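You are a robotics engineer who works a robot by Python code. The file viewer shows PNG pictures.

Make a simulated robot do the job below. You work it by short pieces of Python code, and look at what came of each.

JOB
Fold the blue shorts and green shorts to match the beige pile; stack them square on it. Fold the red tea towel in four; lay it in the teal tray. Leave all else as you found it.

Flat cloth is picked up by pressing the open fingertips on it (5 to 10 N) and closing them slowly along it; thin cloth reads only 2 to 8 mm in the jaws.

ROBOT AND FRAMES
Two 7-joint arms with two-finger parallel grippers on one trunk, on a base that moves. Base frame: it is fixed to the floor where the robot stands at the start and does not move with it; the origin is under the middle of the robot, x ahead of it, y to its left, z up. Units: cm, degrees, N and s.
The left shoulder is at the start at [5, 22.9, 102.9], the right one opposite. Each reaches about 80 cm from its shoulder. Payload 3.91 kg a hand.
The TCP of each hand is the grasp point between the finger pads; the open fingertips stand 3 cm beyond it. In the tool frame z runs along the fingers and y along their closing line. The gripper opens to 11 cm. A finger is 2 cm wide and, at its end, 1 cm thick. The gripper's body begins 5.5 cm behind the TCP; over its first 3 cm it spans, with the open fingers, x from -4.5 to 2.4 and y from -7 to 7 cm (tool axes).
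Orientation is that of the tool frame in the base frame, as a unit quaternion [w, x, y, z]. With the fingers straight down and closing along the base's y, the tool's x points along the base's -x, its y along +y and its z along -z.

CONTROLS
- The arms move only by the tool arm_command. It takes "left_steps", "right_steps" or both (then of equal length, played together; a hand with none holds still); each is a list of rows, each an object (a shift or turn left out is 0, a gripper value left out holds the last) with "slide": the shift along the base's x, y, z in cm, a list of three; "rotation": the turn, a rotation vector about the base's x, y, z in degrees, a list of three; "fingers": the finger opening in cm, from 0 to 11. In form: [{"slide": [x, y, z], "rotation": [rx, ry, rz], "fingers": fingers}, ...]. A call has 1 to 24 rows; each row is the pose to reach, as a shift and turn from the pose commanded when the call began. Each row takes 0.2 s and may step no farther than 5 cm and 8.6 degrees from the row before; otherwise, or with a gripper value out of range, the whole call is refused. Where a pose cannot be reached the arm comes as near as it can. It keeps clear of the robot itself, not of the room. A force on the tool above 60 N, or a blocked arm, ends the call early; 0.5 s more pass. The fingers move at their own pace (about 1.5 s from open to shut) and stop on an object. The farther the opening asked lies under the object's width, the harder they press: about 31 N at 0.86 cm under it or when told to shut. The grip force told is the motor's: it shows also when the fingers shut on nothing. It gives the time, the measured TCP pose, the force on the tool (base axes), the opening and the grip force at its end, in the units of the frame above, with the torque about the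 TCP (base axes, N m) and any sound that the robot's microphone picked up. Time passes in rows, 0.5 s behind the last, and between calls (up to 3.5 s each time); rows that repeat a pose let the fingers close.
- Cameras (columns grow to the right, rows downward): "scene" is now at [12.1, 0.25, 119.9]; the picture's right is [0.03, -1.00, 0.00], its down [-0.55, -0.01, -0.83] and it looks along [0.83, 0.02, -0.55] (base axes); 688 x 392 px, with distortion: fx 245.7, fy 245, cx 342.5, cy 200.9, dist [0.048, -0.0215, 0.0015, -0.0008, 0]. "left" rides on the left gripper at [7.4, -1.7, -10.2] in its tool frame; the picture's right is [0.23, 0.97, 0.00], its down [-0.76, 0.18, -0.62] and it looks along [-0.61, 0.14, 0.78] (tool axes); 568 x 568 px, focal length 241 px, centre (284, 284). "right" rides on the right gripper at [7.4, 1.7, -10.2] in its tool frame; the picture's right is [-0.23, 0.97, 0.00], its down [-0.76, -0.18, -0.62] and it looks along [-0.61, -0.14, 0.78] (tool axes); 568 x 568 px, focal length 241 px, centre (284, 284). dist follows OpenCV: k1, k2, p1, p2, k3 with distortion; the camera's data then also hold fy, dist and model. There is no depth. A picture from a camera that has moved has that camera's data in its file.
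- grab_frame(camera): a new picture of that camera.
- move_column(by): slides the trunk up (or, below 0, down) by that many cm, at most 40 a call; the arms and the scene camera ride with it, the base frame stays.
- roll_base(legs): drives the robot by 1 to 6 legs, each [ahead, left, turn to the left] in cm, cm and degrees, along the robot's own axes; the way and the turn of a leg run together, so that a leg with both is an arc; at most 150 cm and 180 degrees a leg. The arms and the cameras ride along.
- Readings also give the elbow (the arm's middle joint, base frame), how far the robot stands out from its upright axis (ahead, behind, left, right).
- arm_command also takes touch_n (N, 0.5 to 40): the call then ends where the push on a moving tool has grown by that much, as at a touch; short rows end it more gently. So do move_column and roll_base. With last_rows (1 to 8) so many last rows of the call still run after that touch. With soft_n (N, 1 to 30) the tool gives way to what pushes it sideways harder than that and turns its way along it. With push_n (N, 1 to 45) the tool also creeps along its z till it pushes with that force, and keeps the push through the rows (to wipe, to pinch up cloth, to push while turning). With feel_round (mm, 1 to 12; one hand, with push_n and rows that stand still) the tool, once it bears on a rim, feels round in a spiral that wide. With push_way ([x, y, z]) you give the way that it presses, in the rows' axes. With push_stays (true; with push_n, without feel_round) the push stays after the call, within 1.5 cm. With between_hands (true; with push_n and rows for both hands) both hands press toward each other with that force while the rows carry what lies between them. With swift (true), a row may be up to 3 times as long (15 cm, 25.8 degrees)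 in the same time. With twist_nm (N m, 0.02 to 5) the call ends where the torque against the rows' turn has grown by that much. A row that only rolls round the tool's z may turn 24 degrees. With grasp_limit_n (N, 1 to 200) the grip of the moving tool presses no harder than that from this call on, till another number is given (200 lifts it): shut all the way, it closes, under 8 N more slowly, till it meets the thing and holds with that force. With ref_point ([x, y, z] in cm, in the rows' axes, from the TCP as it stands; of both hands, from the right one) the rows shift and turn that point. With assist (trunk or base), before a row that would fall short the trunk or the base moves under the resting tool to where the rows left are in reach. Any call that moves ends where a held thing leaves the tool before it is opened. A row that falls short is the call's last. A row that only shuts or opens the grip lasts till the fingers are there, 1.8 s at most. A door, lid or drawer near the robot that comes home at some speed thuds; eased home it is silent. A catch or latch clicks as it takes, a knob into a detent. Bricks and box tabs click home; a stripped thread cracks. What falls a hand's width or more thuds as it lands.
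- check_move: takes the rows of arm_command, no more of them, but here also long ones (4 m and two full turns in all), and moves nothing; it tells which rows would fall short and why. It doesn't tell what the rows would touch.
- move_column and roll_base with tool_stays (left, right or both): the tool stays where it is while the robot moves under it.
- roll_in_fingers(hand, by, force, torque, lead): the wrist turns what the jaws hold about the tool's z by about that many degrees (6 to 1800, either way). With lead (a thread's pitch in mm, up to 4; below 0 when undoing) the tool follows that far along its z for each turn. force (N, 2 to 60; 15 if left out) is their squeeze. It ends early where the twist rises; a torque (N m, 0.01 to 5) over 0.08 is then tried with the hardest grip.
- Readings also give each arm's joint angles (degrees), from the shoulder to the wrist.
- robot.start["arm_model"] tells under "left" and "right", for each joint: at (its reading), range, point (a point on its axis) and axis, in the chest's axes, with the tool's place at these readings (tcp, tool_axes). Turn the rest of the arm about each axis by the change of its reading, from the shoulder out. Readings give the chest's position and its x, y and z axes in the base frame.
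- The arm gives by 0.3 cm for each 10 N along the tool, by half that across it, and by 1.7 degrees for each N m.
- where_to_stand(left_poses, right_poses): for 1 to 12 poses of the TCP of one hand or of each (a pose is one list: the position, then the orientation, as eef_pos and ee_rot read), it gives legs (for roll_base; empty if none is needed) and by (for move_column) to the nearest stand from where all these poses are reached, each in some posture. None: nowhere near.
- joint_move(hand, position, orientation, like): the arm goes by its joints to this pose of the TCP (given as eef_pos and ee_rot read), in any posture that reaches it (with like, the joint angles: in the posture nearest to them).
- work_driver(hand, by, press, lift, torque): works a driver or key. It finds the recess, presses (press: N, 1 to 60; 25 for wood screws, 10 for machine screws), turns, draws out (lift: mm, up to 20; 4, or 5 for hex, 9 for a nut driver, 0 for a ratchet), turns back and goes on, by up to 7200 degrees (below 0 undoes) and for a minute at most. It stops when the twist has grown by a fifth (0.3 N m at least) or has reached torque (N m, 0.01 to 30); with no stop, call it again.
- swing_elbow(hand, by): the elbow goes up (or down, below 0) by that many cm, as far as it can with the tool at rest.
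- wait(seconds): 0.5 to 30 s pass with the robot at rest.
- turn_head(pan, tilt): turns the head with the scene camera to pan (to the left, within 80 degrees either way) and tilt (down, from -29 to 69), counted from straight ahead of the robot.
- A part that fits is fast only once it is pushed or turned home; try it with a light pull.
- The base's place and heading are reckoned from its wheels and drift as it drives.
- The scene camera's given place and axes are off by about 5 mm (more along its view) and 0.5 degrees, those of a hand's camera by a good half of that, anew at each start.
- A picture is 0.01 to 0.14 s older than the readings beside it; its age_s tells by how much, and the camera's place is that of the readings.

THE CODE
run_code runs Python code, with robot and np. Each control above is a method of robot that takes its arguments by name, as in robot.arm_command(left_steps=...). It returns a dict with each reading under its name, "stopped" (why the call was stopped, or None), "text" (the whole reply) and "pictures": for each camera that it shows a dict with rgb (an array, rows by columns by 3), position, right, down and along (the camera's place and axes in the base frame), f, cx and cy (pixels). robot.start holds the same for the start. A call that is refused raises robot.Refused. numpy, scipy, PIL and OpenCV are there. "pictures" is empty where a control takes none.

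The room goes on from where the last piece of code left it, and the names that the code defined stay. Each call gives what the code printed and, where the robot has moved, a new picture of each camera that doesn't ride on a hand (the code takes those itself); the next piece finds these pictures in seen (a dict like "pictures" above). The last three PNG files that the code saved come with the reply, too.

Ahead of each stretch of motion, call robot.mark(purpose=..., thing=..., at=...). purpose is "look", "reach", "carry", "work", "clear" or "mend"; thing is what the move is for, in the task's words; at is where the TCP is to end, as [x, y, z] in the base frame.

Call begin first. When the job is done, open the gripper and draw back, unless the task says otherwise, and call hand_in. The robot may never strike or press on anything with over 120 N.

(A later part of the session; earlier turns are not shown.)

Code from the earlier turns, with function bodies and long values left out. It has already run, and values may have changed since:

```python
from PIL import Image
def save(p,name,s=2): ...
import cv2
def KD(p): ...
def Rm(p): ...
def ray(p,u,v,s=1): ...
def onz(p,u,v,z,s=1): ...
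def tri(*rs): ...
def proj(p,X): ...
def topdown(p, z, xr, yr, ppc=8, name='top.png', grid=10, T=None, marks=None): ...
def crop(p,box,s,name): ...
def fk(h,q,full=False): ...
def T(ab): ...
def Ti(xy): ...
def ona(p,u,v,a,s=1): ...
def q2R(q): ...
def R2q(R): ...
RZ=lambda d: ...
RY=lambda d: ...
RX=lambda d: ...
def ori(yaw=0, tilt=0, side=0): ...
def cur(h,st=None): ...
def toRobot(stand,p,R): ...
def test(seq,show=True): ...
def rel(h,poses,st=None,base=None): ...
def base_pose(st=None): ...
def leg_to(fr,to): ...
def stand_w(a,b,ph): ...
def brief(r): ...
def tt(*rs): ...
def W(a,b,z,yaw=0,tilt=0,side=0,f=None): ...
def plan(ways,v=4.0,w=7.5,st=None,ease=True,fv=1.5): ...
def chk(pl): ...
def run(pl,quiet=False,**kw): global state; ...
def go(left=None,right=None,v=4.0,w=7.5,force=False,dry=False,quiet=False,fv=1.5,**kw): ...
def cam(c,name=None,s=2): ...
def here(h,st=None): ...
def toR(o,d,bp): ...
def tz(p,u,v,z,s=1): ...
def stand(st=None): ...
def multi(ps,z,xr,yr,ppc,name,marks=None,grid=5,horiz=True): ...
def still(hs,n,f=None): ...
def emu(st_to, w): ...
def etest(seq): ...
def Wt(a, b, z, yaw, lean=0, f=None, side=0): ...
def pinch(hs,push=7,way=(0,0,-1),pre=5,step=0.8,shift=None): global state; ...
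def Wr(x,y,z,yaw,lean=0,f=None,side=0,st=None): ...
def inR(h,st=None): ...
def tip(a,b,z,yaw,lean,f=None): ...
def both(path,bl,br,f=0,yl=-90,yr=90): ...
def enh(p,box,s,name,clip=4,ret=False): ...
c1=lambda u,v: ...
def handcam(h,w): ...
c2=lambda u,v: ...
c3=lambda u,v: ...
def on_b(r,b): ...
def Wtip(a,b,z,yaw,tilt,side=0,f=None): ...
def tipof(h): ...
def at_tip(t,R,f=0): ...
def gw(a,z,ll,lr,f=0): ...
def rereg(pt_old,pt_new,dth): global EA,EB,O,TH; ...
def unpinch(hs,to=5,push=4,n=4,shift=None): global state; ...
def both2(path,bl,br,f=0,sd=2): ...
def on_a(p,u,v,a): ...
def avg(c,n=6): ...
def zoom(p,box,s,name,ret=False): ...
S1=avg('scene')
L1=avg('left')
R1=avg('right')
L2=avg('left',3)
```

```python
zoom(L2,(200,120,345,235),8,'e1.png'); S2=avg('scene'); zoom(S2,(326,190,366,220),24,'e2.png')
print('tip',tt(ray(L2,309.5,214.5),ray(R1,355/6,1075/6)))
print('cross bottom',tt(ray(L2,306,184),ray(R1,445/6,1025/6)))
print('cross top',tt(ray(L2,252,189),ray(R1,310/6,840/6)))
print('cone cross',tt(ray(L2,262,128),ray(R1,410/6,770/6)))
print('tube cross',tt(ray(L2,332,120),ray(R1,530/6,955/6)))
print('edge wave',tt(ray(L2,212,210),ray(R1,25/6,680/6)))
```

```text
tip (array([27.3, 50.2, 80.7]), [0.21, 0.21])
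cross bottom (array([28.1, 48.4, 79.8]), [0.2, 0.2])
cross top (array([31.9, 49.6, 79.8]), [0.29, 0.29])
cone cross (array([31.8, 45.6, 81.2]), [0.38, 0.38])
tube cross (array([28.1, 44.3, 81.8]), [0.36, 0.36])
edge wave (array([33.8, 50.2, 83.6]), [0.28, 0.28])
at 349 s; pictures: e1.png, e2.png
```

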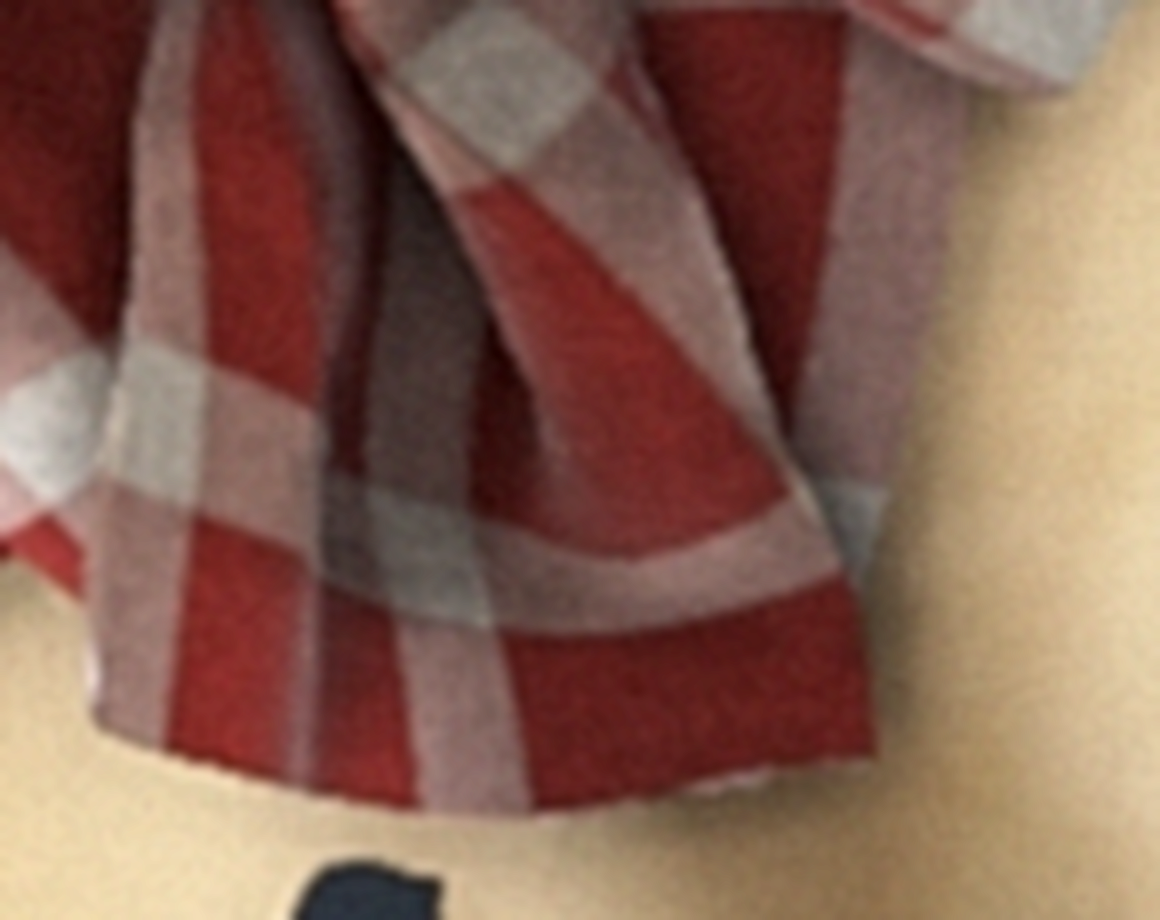

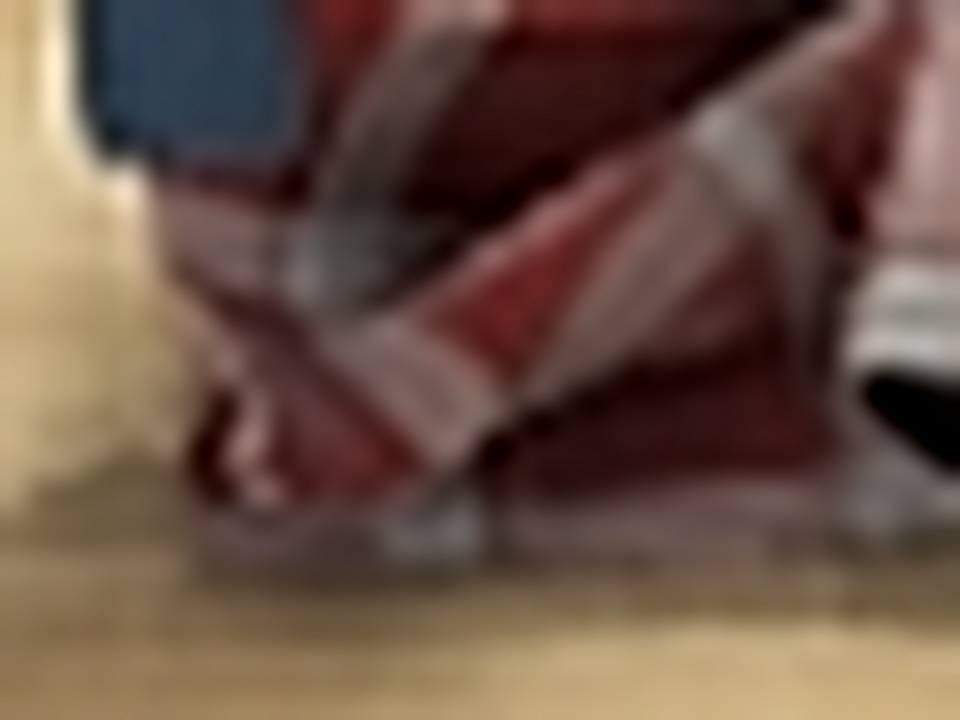

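```python
print(tz(S2,333.9,213.3,78),tz(L2,309,190,78))
go(left=[Wt(24.8,50.5,84,-90,0,3.5),Wt(24.4,50.4,81.7,-90,0,3.5)],v=3,quiet=True)
go(left=[Wt(28.5,50.4,81.5,-90,0,3.5)],v=1.2)
L3=avg('left',3); save(L3,'h.png',2); S=cam('scene'); zoom(S,(310,170,390,230),12,'e2.png')
```

```text
[26.9 51.5] [27.3 49.4]
stopped None; time 352.1; robot x, y, heading [33.59, 26.46, -3.3]; chest position [33.7, 26.35, 105.03]; stands out [62.0, 30.0, 30.0, 57.0]; 
left ab z [28.5 50.4 81.5] F [-0.2, 0.1, 0.8] gap 3.53 grip 0.0 q [84.4, 4.7, -88.8, 56.5, -94.9, 87.4, -38.9] elb [  8.  73. 102.]
right ab z [ 15.   21.3 100. ] F [0.4, -0.2, -0.1] gap 4.03 grip 0.0 q [106.7, 67.4, -83.0, 121.0, -89.1, 94.2, 53.6] elb [ -9.  -2. 109.]
  > left joints allow a turn about the tool's z of: [130.0, -210.0]
  > stops so far: 1
at 352 s; pictures: scene, h.png, e2.png
```

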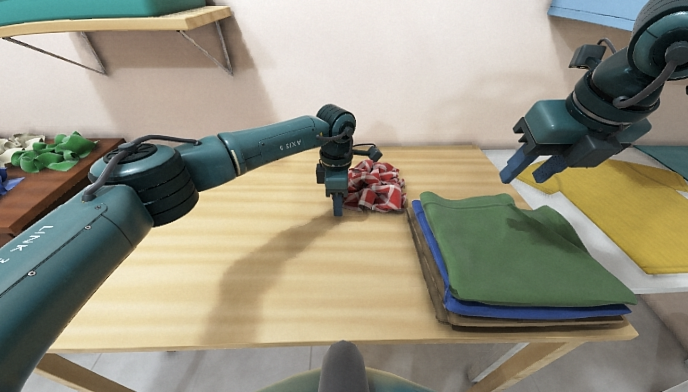

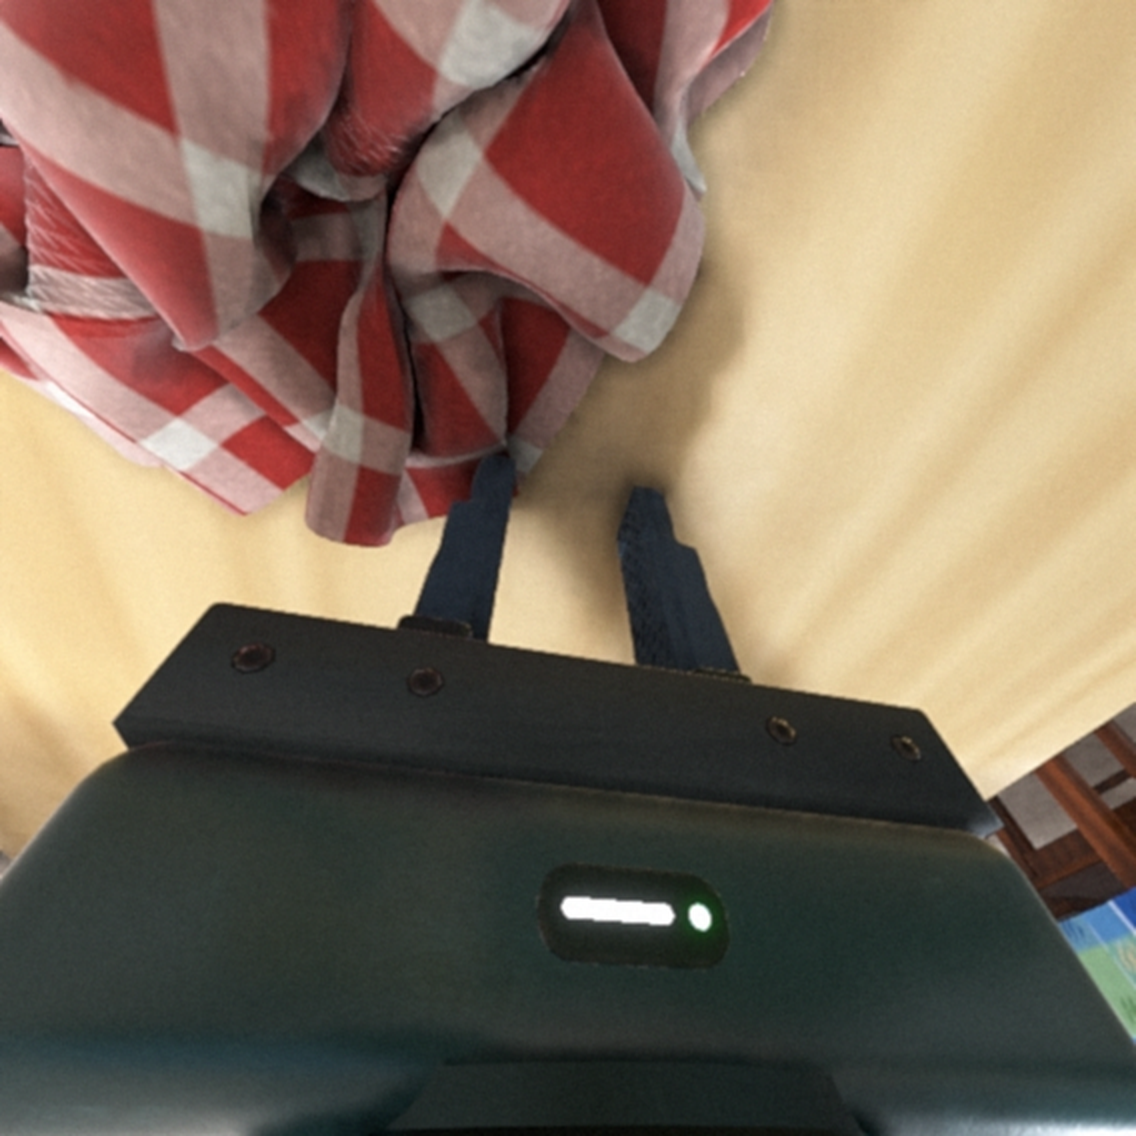

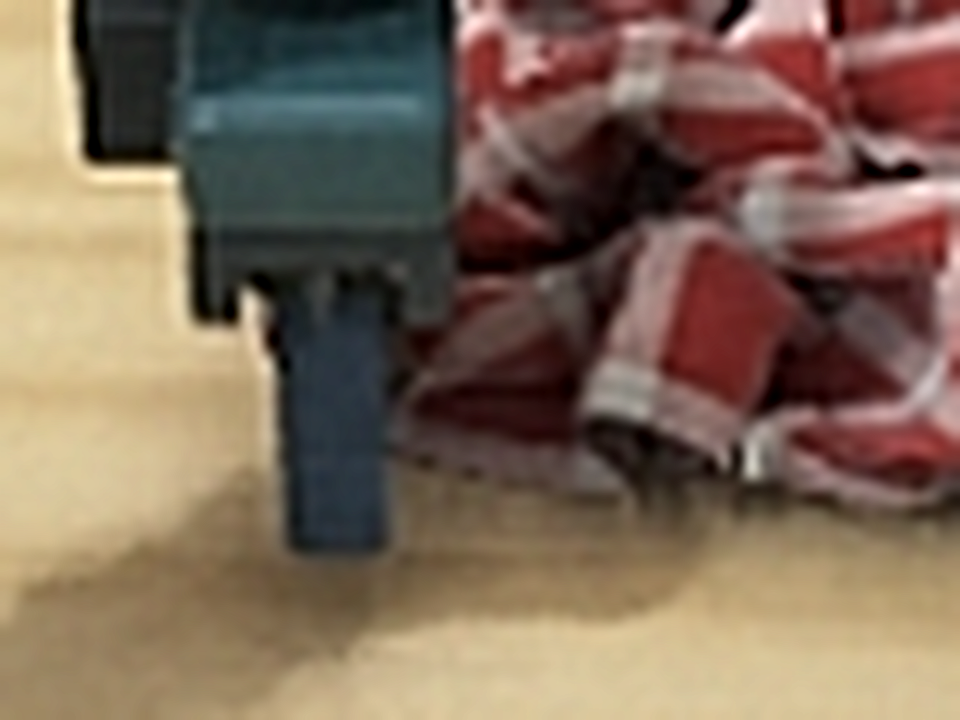

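```python
R2=avg('right',3)
multi([L3,R2],78.2,(24,38),(42,56),42,'m.png',grid=1)
print('D',tt(ray(L1,210+975/6,130+235/6),ray(S1,398.7,170.5)))
```

```text
D (array([45.3, 32.7, 78. ]), [0.03, 0.03])
at 352 s; pictures: m.png
```

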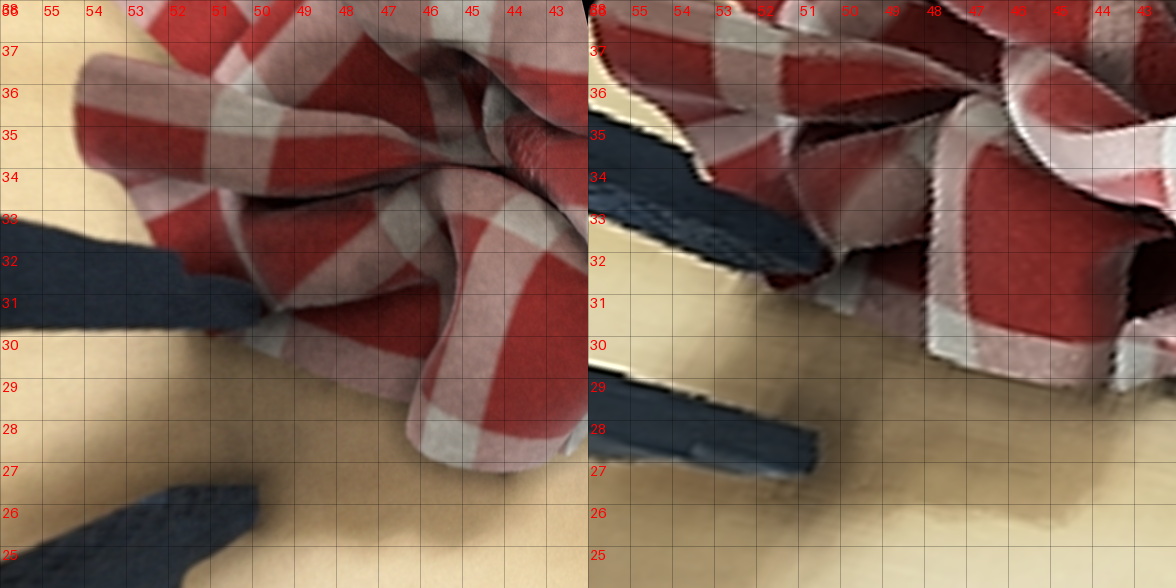

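```python
robot.mark(purpose='reach',thing='red tea towel',at=[*T([31.1,50.6]),81])
go(left=[Wt(29.0,50.5,83.2,-90,0,3.2),Wt(31.1,50.6,83.2,-90,0,3.2),Wt(31.1,50.6,81.6,-90,0,3.2)],v=1.8,quiet=True)
state=robot.arm_command(**still(['left'],5),push_n=7,push_way=[0,0,-1]); brief(state)
L3=cam('left')
pinch(['left'],push=7,pre=0,step=0.8)
L=cam('left')
im=Image.new('RGB',(1136,568)); im.paste(Image.fromarray(L3['rgb']),(0,0)); im.paste(Image.fromarray(L['rgb']),(568,0)); im.save('h.png')
```

```text
stopped None; time 354.7; robot x, y, heading [33.58, 26.46, -3.3]; chest position [33.65, 26.36, 105.04]; stands out [64.0, 30.0, 30.0, 57.0]; 
left ab z [31.1 50.5 81. ] F [-1.2, 1.1, 6.6] gap 3.22 grip 0.1 q [84.3, -0.7, -89.1, 43.7, -95.0, 86.7, -46.3] elb [  8.  70. 102.]
right ab z [ 14.9  21.3 100. ] F [0.5, -0.1, -0.1] gap 4.03 grip 0.1 q [106.7, 67.4, -83.0, 121.0, -89.2, 94.2, 53.6] elb [ -9.  -2. 109.]
  > left joints allow a turn about the tool's z of: [120.0, -220.0]
  > stops so far: 1
stopped None; time 356.9; robot x, y, heading [33.59, 26.46, -3.3]; chest position [33.67, 26.35, 105.04]; stands out [64.0, 30.0, 30.0, 57.0]; 
left ab z [31.2 50.6 81. ] F [0.8, 0.6, 8.4] gap 0.28 grip 29.1 q [84.2, -0.3, -89.0, 44.1, -95.0, 86.3, -46.0] elb [  8.  70. 102.]
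right ab z [ 14.9  21.3 100. ] F [0.5, -0.1, 0.1] gap 4.03 grip 0.1 q [106.7, 67.4, -83.0, 121.0, -89.1, 94.2, 53.6] elb [ -9.  -2. 109.]
  > left joints allow a turn about the tool's z of: [120.0, -220.0]
  > stops so far: 1
at 357 s; pictures: scene, h.png
```

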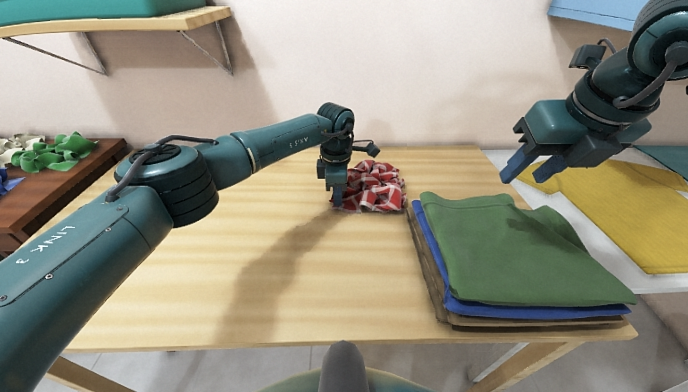

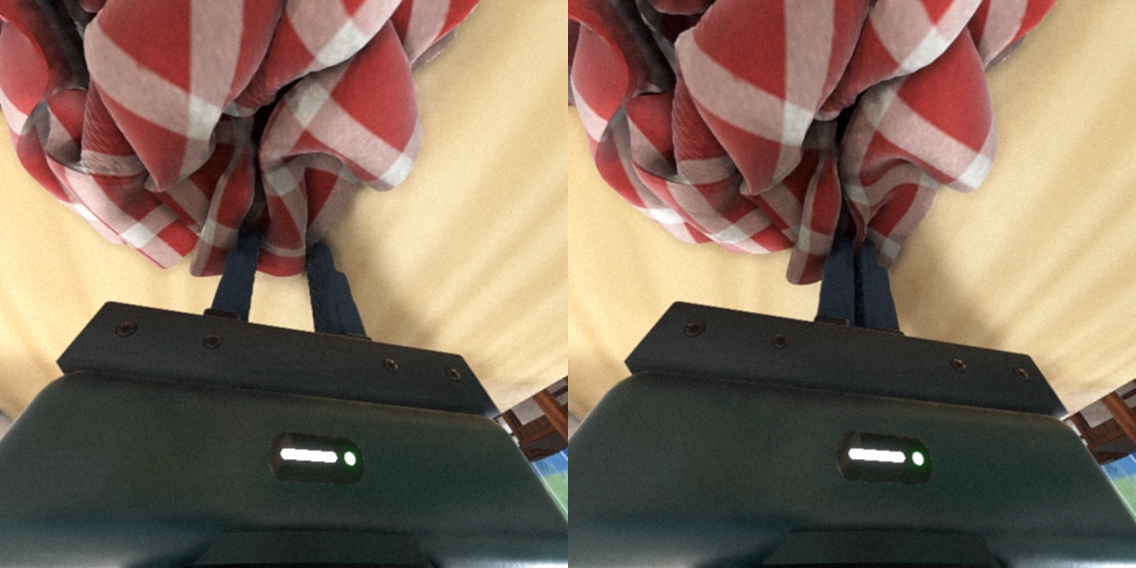

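```python
robot.mark(purpose='work',thing='red tea towel',at=[*T([12,74]),85])
go(left=[Wt(29.5,53,85,-88,0,0),Wt(12,74,85,-125,0,0)],v=3.0)
S=avg('scene',3); save(S,'s.png',2); L=cam('left'); R=cam('right')
im=Image.new('RGB',(1136,568)); im.paste(Image.fromarray(L['rgb']),(0,0)); im.paste(Image.fromarray(R['rgb']),(568,0)); im.save('h.png')
multi([S],79,(0,55),(25,85),16,'m.png')
```

```text
stopped None; time 359.8; robot x, y, heading [33.59, 26.46, -3.3]; chest position [33.72, 26.34, 105.03]; stands out [48.0, 30.0, 55.0, 57.0]; 
left ab z [11.9 74.  84.6] F [0.4, 0.1, 0.9] gap 0.28 grip 28.2 q [84.7, 60.7, -86.5, 118.3, -92.8, 90.5, -67.9] elb [ -6.  98. 104.]
right ab z [ 15.   21.3 100. ] F [0.7, -0.3, 0.2] gap 4.03 grip 0.0 q [106.7, 67.4, -83.0, 121.0, -89.1, 94.2, 53.6] elb [ -9.  -2. 109.]
  > left joints allow a turn about the tool's z of: [100.0, -240.0]
  > stops so far: 1
at 360 s; pictures: scene, s.png, h.png, m.png
```

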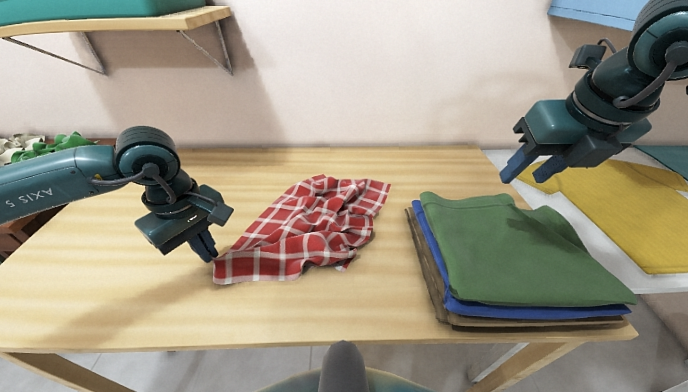

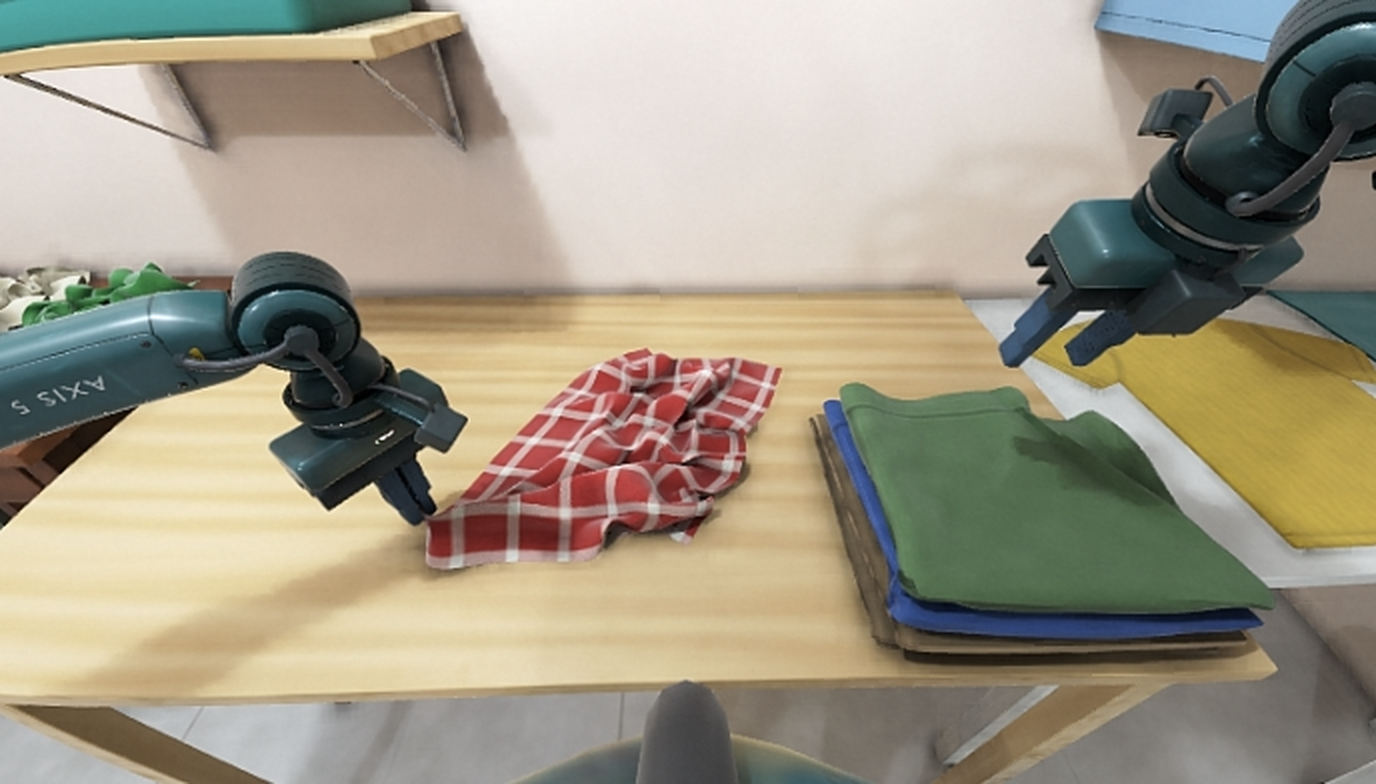

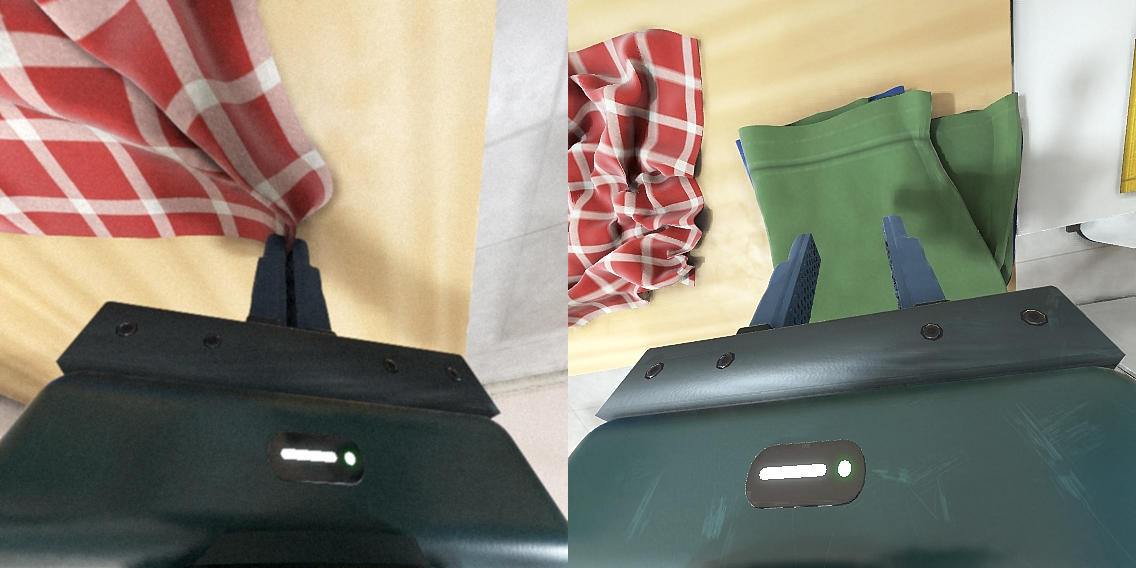

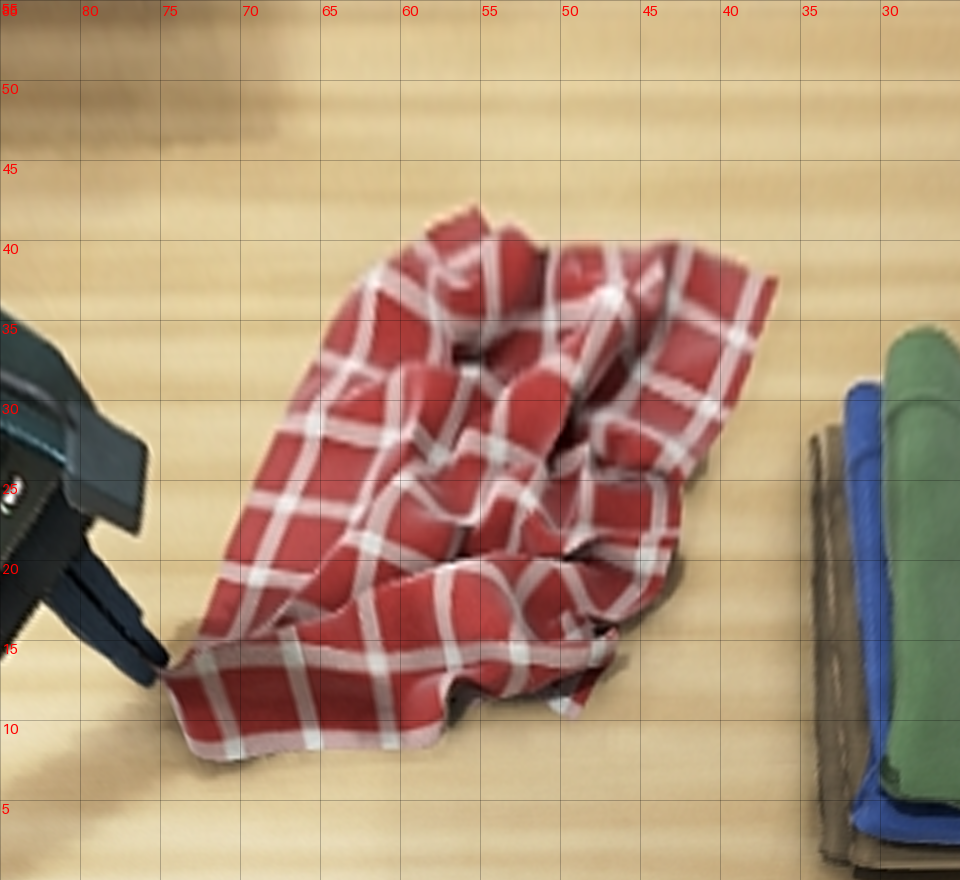

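```python
print(tz(S,645/2,349/2,78),tz(S,782/2,368/2,78))
robot.mark(purpose='clear',thing='red tea towel',at=[*T([11,76]),88])
go(left=[Wt(11.9,74,83,-125,0,0)],v=2,quiet=True)
go(left=[Wt(11.9,74,83,-125,0,3)],fv=1.0,quiet=True)
robot.mark(purpose='reach',thing='red tea towel',at=[*T([40,56]),87])
go(left=[Wt(11.5,75,88,-120,0,3),W(25,68,92,-55,15,0,3),W(38,57,88,0,32,0,3)],right=[W(16,22,100,0,20,0,3),W(28,32,97,10,25,0,3),W(35.5,38,88,15,28,0,3)],v=4)
S=avg('scene',3); save(S,'s.png',2); L=avg('left',3); R=avg('right',2)
im=Image.new('RGB',(1136,568)); im.paste(Image.fromarray(L['rgb']),(0,0)); im.paste(Image.fromarray(R['rgb']),(568,0)); im.save('h.png')
multi([L,R],78.1,(26,50),(30,66),19,'m.png',grid=2)
```

```text
[43.  55.5] [38.7 35.9]
stopped None; time 365.9; robot x, y, heading [33.59, 26.46, -3.3]; chest position [33.7, 26.35, 105.07]; stands out [68.0, 30.0, 36.0, 42.0]; 
left ab z [38. 57. 88.] F [0.0, 0.6, 1.2] gap 3.04 grip 0.1 q [88.0, 16.7, -88.2, 68.1, -117.6, 70.8, 55.3] elb [  8.  79. 104.]
right ab z [35.5 38.  88. ] F [0.4, -0.5, 0.0] gap 3.01 grip 0.1 q [89.8, 27.6, -90.3, 77.8, -107.5, 67.3, 39.5] elb [  6.  14. 105.]
  > left joints allow a turn about the tool's z of: [230.0, -140.0]
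  > right joints allow a turn about the tool's z of: [140.0, -210.0]
  > stops so far: 1
at 366 s; pictures: scene, s.png, h.png, m.png
```

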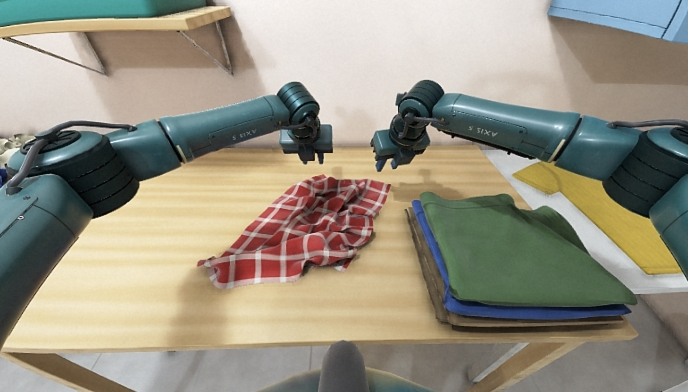

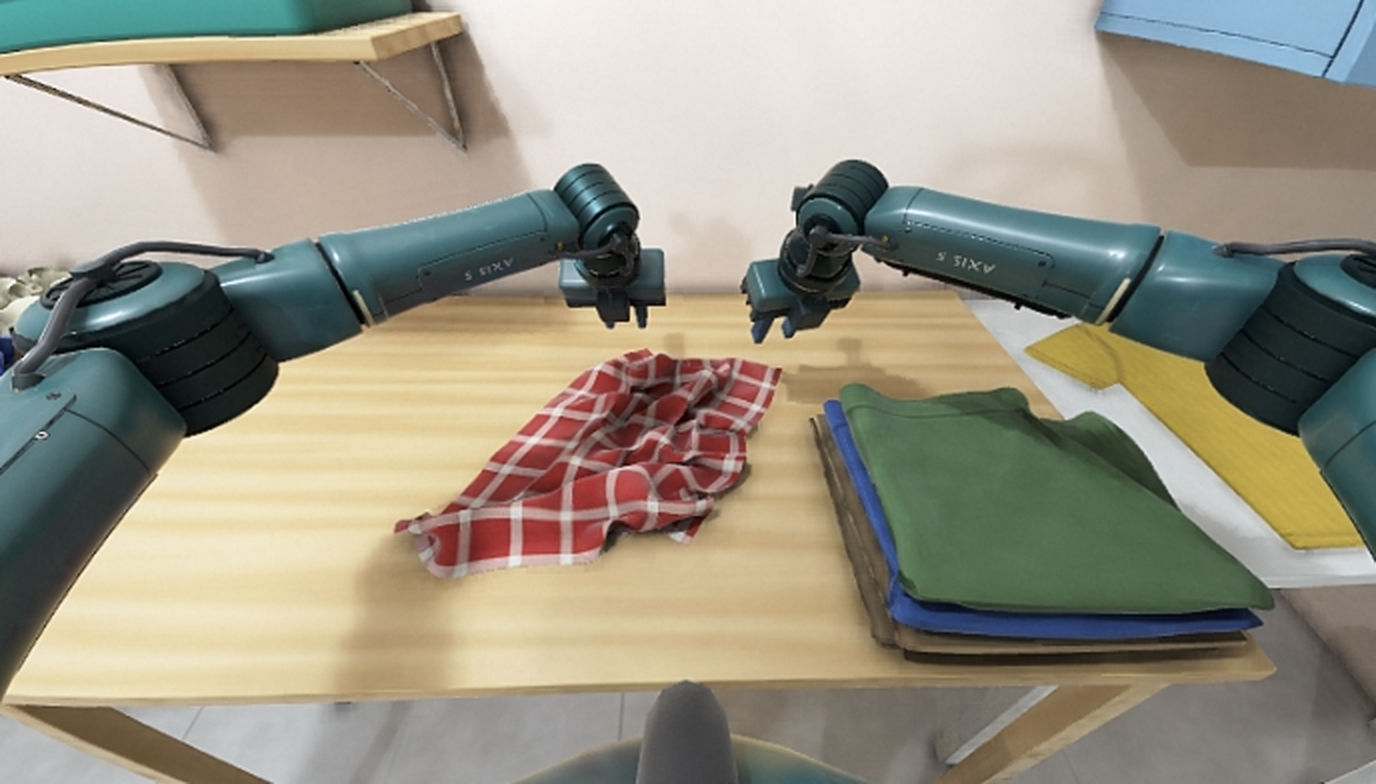

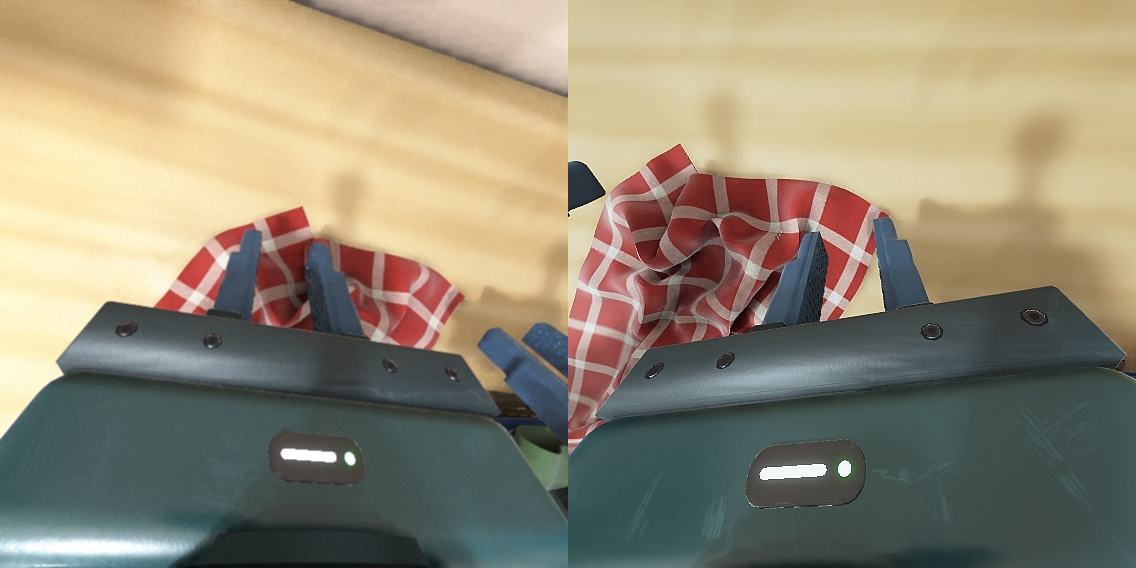

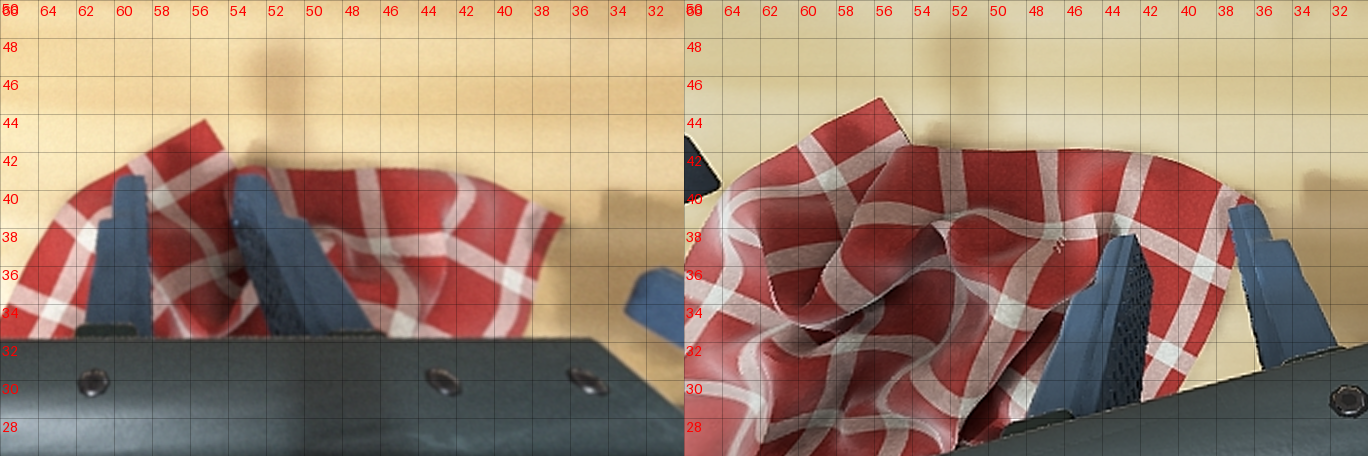

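```python
def Wc(a,b,z,yaw,tilt,f):  # tips at (a,b), TCP height z
    p,Rr,_=W(a,b,z,yaw,tilt,0,f); d=Rr.apply([0,0,3]); p=p-np.r_[d[:2],0]; return (p,Rr,f)
robot.mark(purpose='reach',thing='red tea towel',at=[*T([40.4,56.5]),81])
go(left=[Wc(42.0,56.7,84,10,30,2.8),Wc(42.0,56.7,81.6,10,30,2.8)],right=[Wc(38.5,38.7,84,0,26,3),Wc(38.5,38.7,81.6,-3,26,3)],v=2.5)
L=avg('left',3); R=avg('right',2)
im=Image.new('RGB',(1200,600)); im.paste(zoom(L,(185,140,385,340),3,None),(0,0)); im.paste(zoom(R,(185,140,385,340),3,None),(600,0)); im.save('h.png')
multi([L,R],78.1,(32,48),(32,64),20,'m.png',grid=2,marks=[tipof('left')[:2],tipof('right')[:2]])
```

```text
stopped None; time 367.2; robot x, y, heading [33.59, 26.46, -3.3]; chest position [33.7, 26.35, 105.08]; stands out [71.0, 30.0, 31.0, 38.0]; 
left ab z [40.5 56.4 81.6] F [-0.1, 0.5, 1.1] gap 2.76 grip 0.0 q [82.8, 6.9, -90.6, 50.7, -120.8, 67.5, 59.9] elb [  8.  74. 101.]
right ab z [37.2 38.8 81.6] F [0.7, -0.3, 0.2] gap 3.01 grip 0.1 q [84.9, 19.0, -93.5, 66.9, -114.2, 67.8, 57.3] elb [  8.  18. 102.]
  > left joints allow a turn about the tool's z of: [230.0, -120.0]
  > right joints allow a turn about the tool's z of: [120.0, -230.0]
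  > stops so far: 1
at 367 s; pictures: scene, h.png, m.png
```

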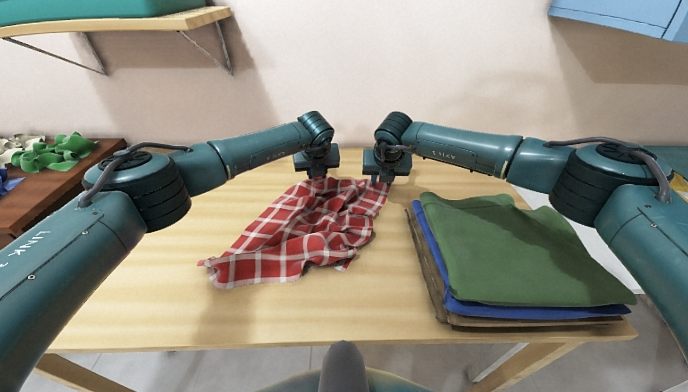

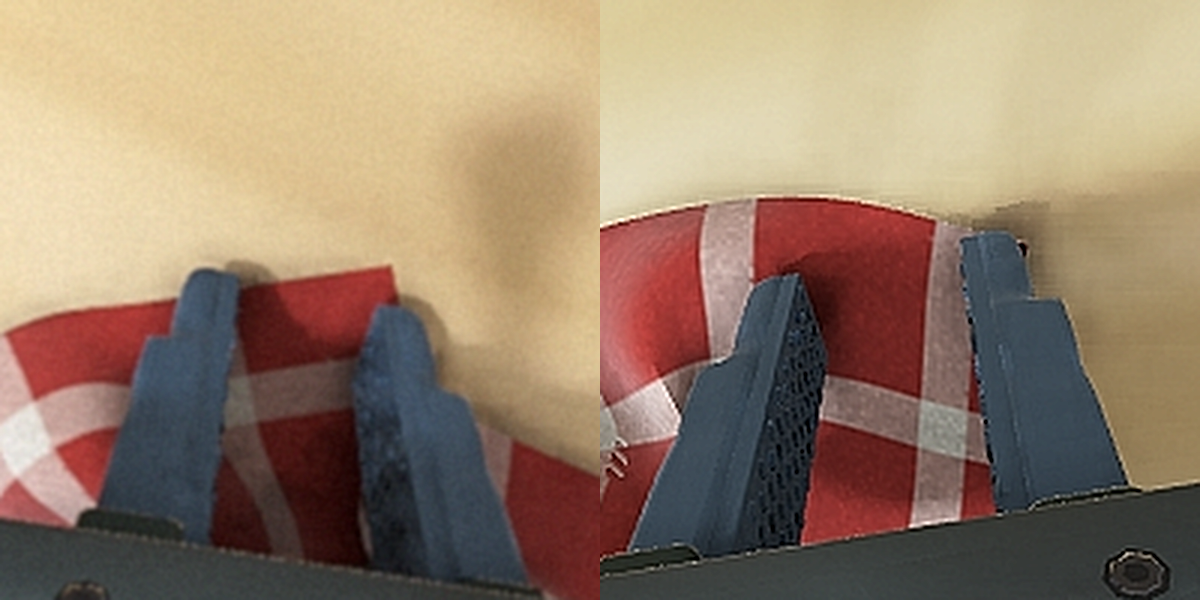

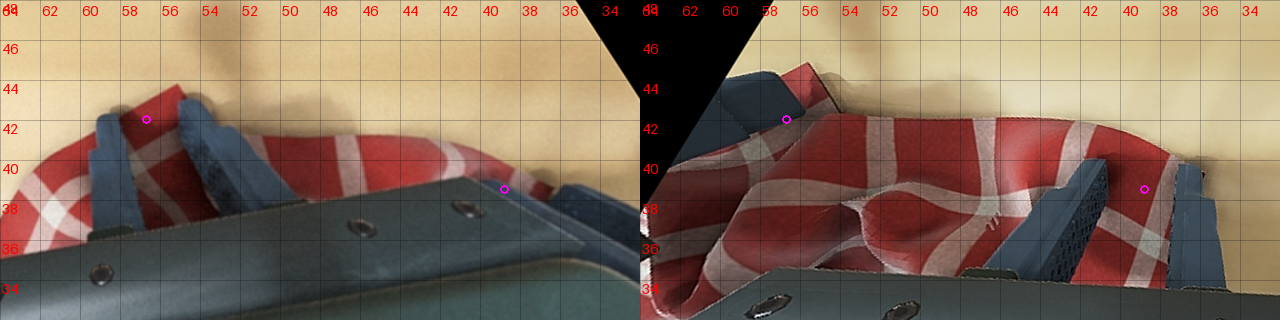

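```python
state=robot.arm_command(**still(['left','right'],6),push_n=7,push_way=[0,0,-1]); brief(state)
pinch(['left','right'],push=7,pre=0,step=0.6)
L=avg('left',3); R=avg('right',2)
im=Image.new('RGB',(1200,600)); im.paste(zoom(L,(185,140,385,340),3,None),(0,0)); im.paste(zoom(R,(185,140,385,340),3,None),(600,0)); im.save('h.png')
```

```text
stopped None; time 368.6; robot x, y, heading [33.59, 26.46, -3.3]; chest position [33.6, 26.36, 105.07]; stands out [71.0, 30.0, 31.0, 38.0]; 
left ab z [40.5 56.4 81. ] F [0.0, 0.2, 6.6] gap 2.76 grip 0.0 q [82.1, 6.7, -90.8, 50.4, -121.3, 66.7, 60.1] elb [  8.  74. 101.]
right ab z [37.2 38.8 81. ] F [-0.2, -0.7, 7.9] gap 3.01 grip 0.2 q [84.1, 18.9, -93.8, 66.6, -114.9, 67.0, 57.5] elb [  8.  18. 102.]
  > left joints allow a turn about the tool's z of: [230.0, -120.0]
  > right joints allow a turn about the tool's z of: [120.0, -230.0]
  > stops so far: 1
stopped None; time 371.3; robot x, y, heading [33.59, 26.46, -3.3]; chest position [33.6, 26.37, 105.06]; stands out [71.0, 30.0, 31.0, 37.0]; 
left ab z [40.5 56.4 81. ] F [-0.1, 1.4, 6.5] gap 0.0 grip 23.9 q [82.1, 6.4, -90.8, 49.8, -121.1, 66.9, 59.9] elb [  8.  74. 101.]
right ab z [37.2 38.8 81. ] F [0.5, 0.2, 7.9] gap 0.0 grip 24.3 q [84.1, 18.8, -93.6, 66.3, -114.6, 67.0, 57.2] elb [  8.  18. 102.]
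  > left joints allow a turn about the tool's z of: [230.0, -120.0]
  > right joints allow a turn about the tool's z of: [120.0, -230.0]
  > stops so far: 1
at 371 s; pictures: scene, h.png
```

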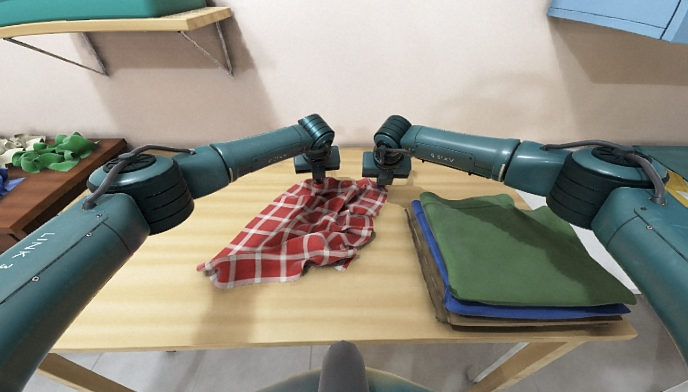

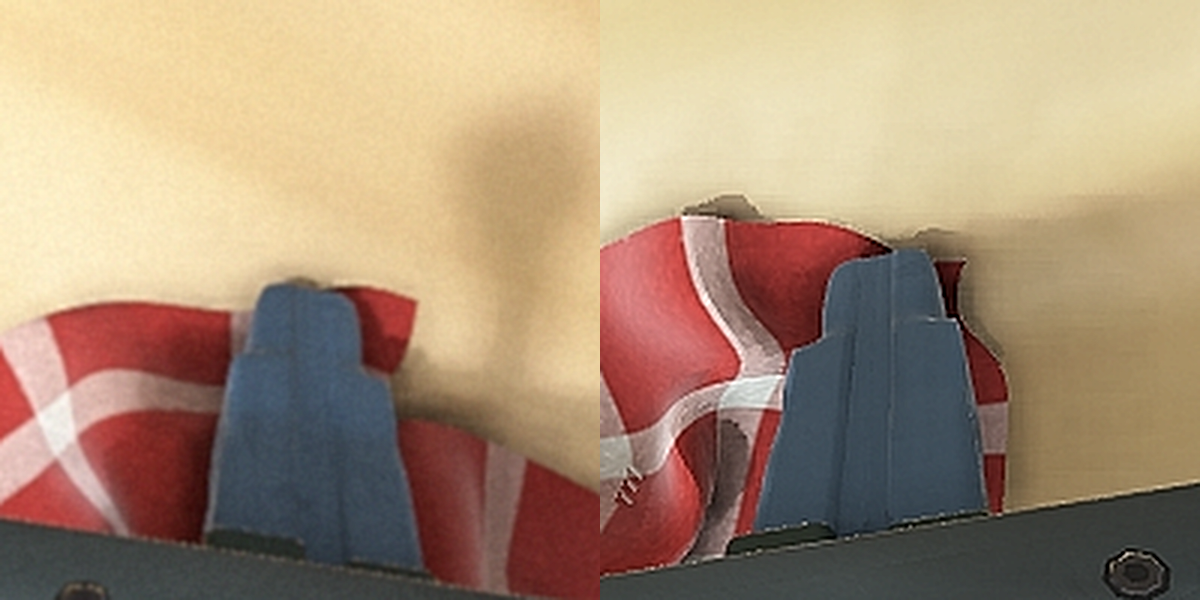

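```python
robot.mark(purpose='work',thing='red tea towel',at=[*T([39.5,57]),84])
go(left=[Wc(41.3,56.9,84,10,30,0)],right=[Wc(38.2,38.7,84,-3,26,0)],v=1.5)
L=avg('left',3); R=avg('right',2); S=cam('scene')
im=Image.new('RGB',(1200,600)); im.paste(zoom(L,(185,140,385,340),3,None),(0,0)); im.paste(zoom(R,(185,140,385,340),3,None),(600,0)); im.save('h.png')
zoom(S,(270,130,430,230),7,'e1.png')
```

```text
stopped None; time 372.7; robot x, y, heading [33.59, 26.46, -3.3]; chest position [33.71, 26.38, 105.07]; stands out [70.0, 30.0, 32.0, 38.0]; 
left ab z [39.8 56.7 83.6] F [0.0, 0.6, 1.0] gap 0.0 grip 24.2 q [84.5, 9.2, -89.8, 55.3, -120.0, 70.1, 61.1] elb [  8.  75. 102.]
right ab z [36.9 38.7 83.6] F [0.3, -0.3, 0.1] gap 0.0 grip 23.5 q [86.6, 19.6, -92.7, 68.4, -113.3, 70.5, 57.1] elb [  8.  18. 103.]
  > left joints allow a turn about the tool's z of: [230.0, -120.0]
  > right joints allow a turn about the tool's z of: [120.0, -230.0]
  > stops so far: 1
at 373 s; pictures: scene, h.png, e1.png
```

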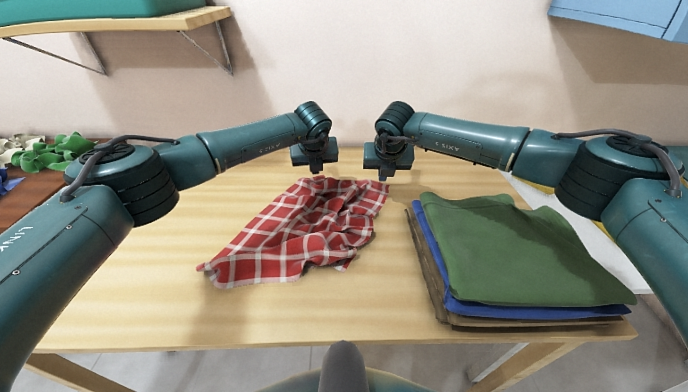

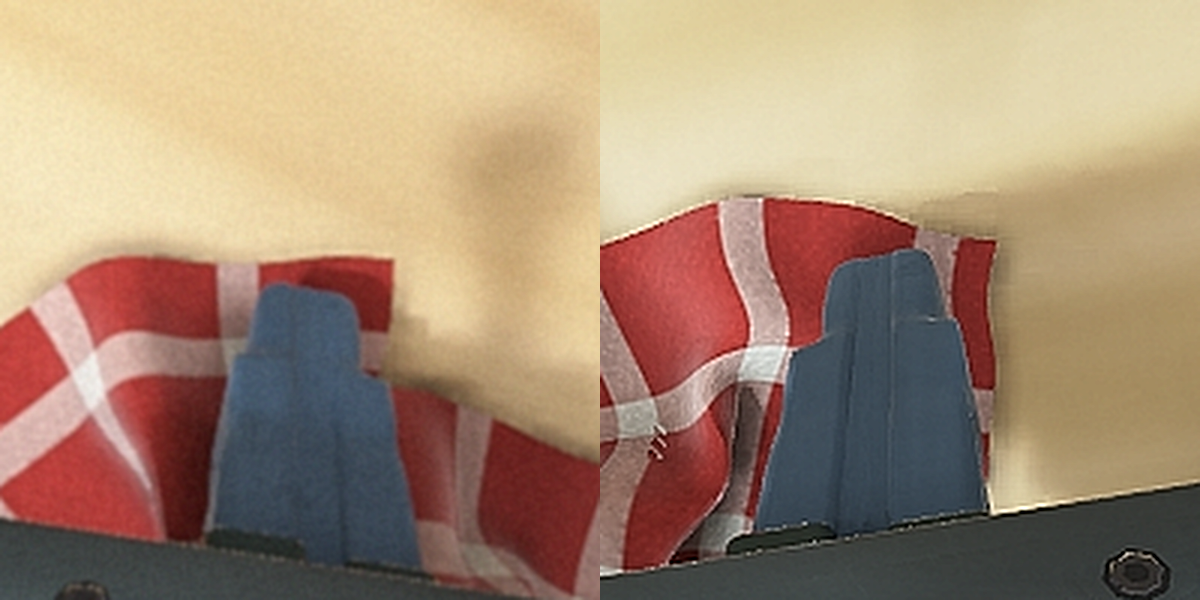

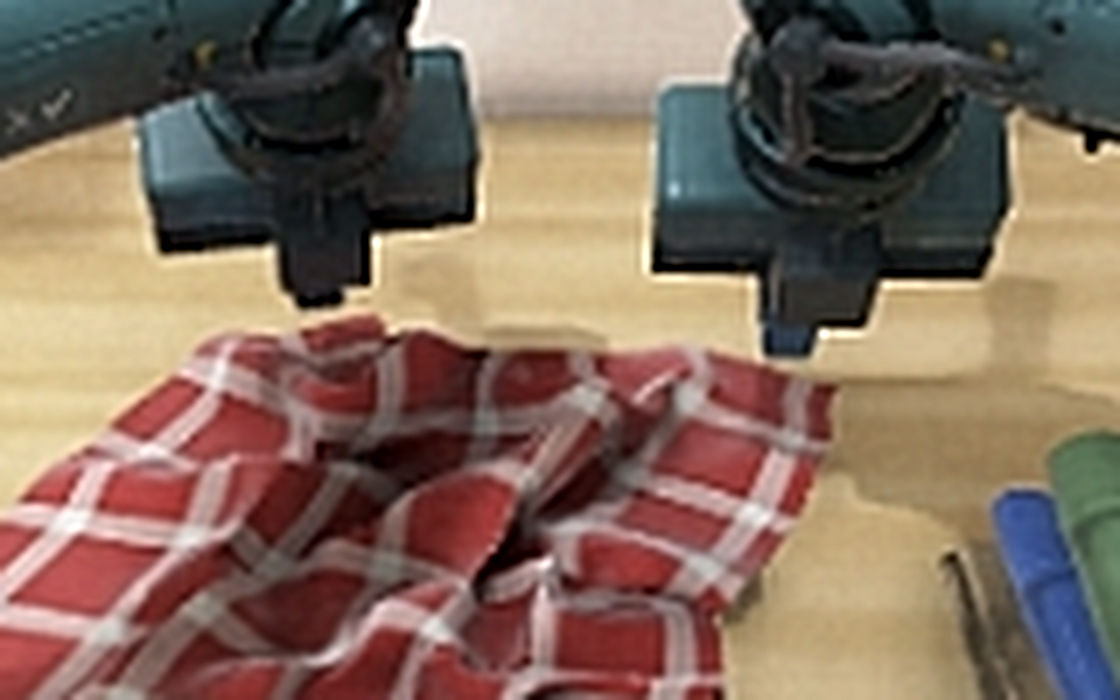

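```python
multi([L,R],78.1,(32,48),(32,64),20,'m.png',grid=2,marks=[tipof('left')[:2],tipof('right')[:2]])
print('D',tz(R,185+(997-600)/3,140+241/3,78.1),'C',tz(L,185+393/3,140+260/3,78.1))
print(tz(R,185+(880-600)/3,140+214/3,78.1),tz(R,185+(760-600)/3,140+198/3,78.1),tz(R,185+(992-600)/3,140+400/3,78.1))
```

```text
D [39.2 36.1] C [43.6 55. ]
[40.6 38.6] [41.7 41.4] [35.5 37.1]
at 373 s; pictures: m.png
```

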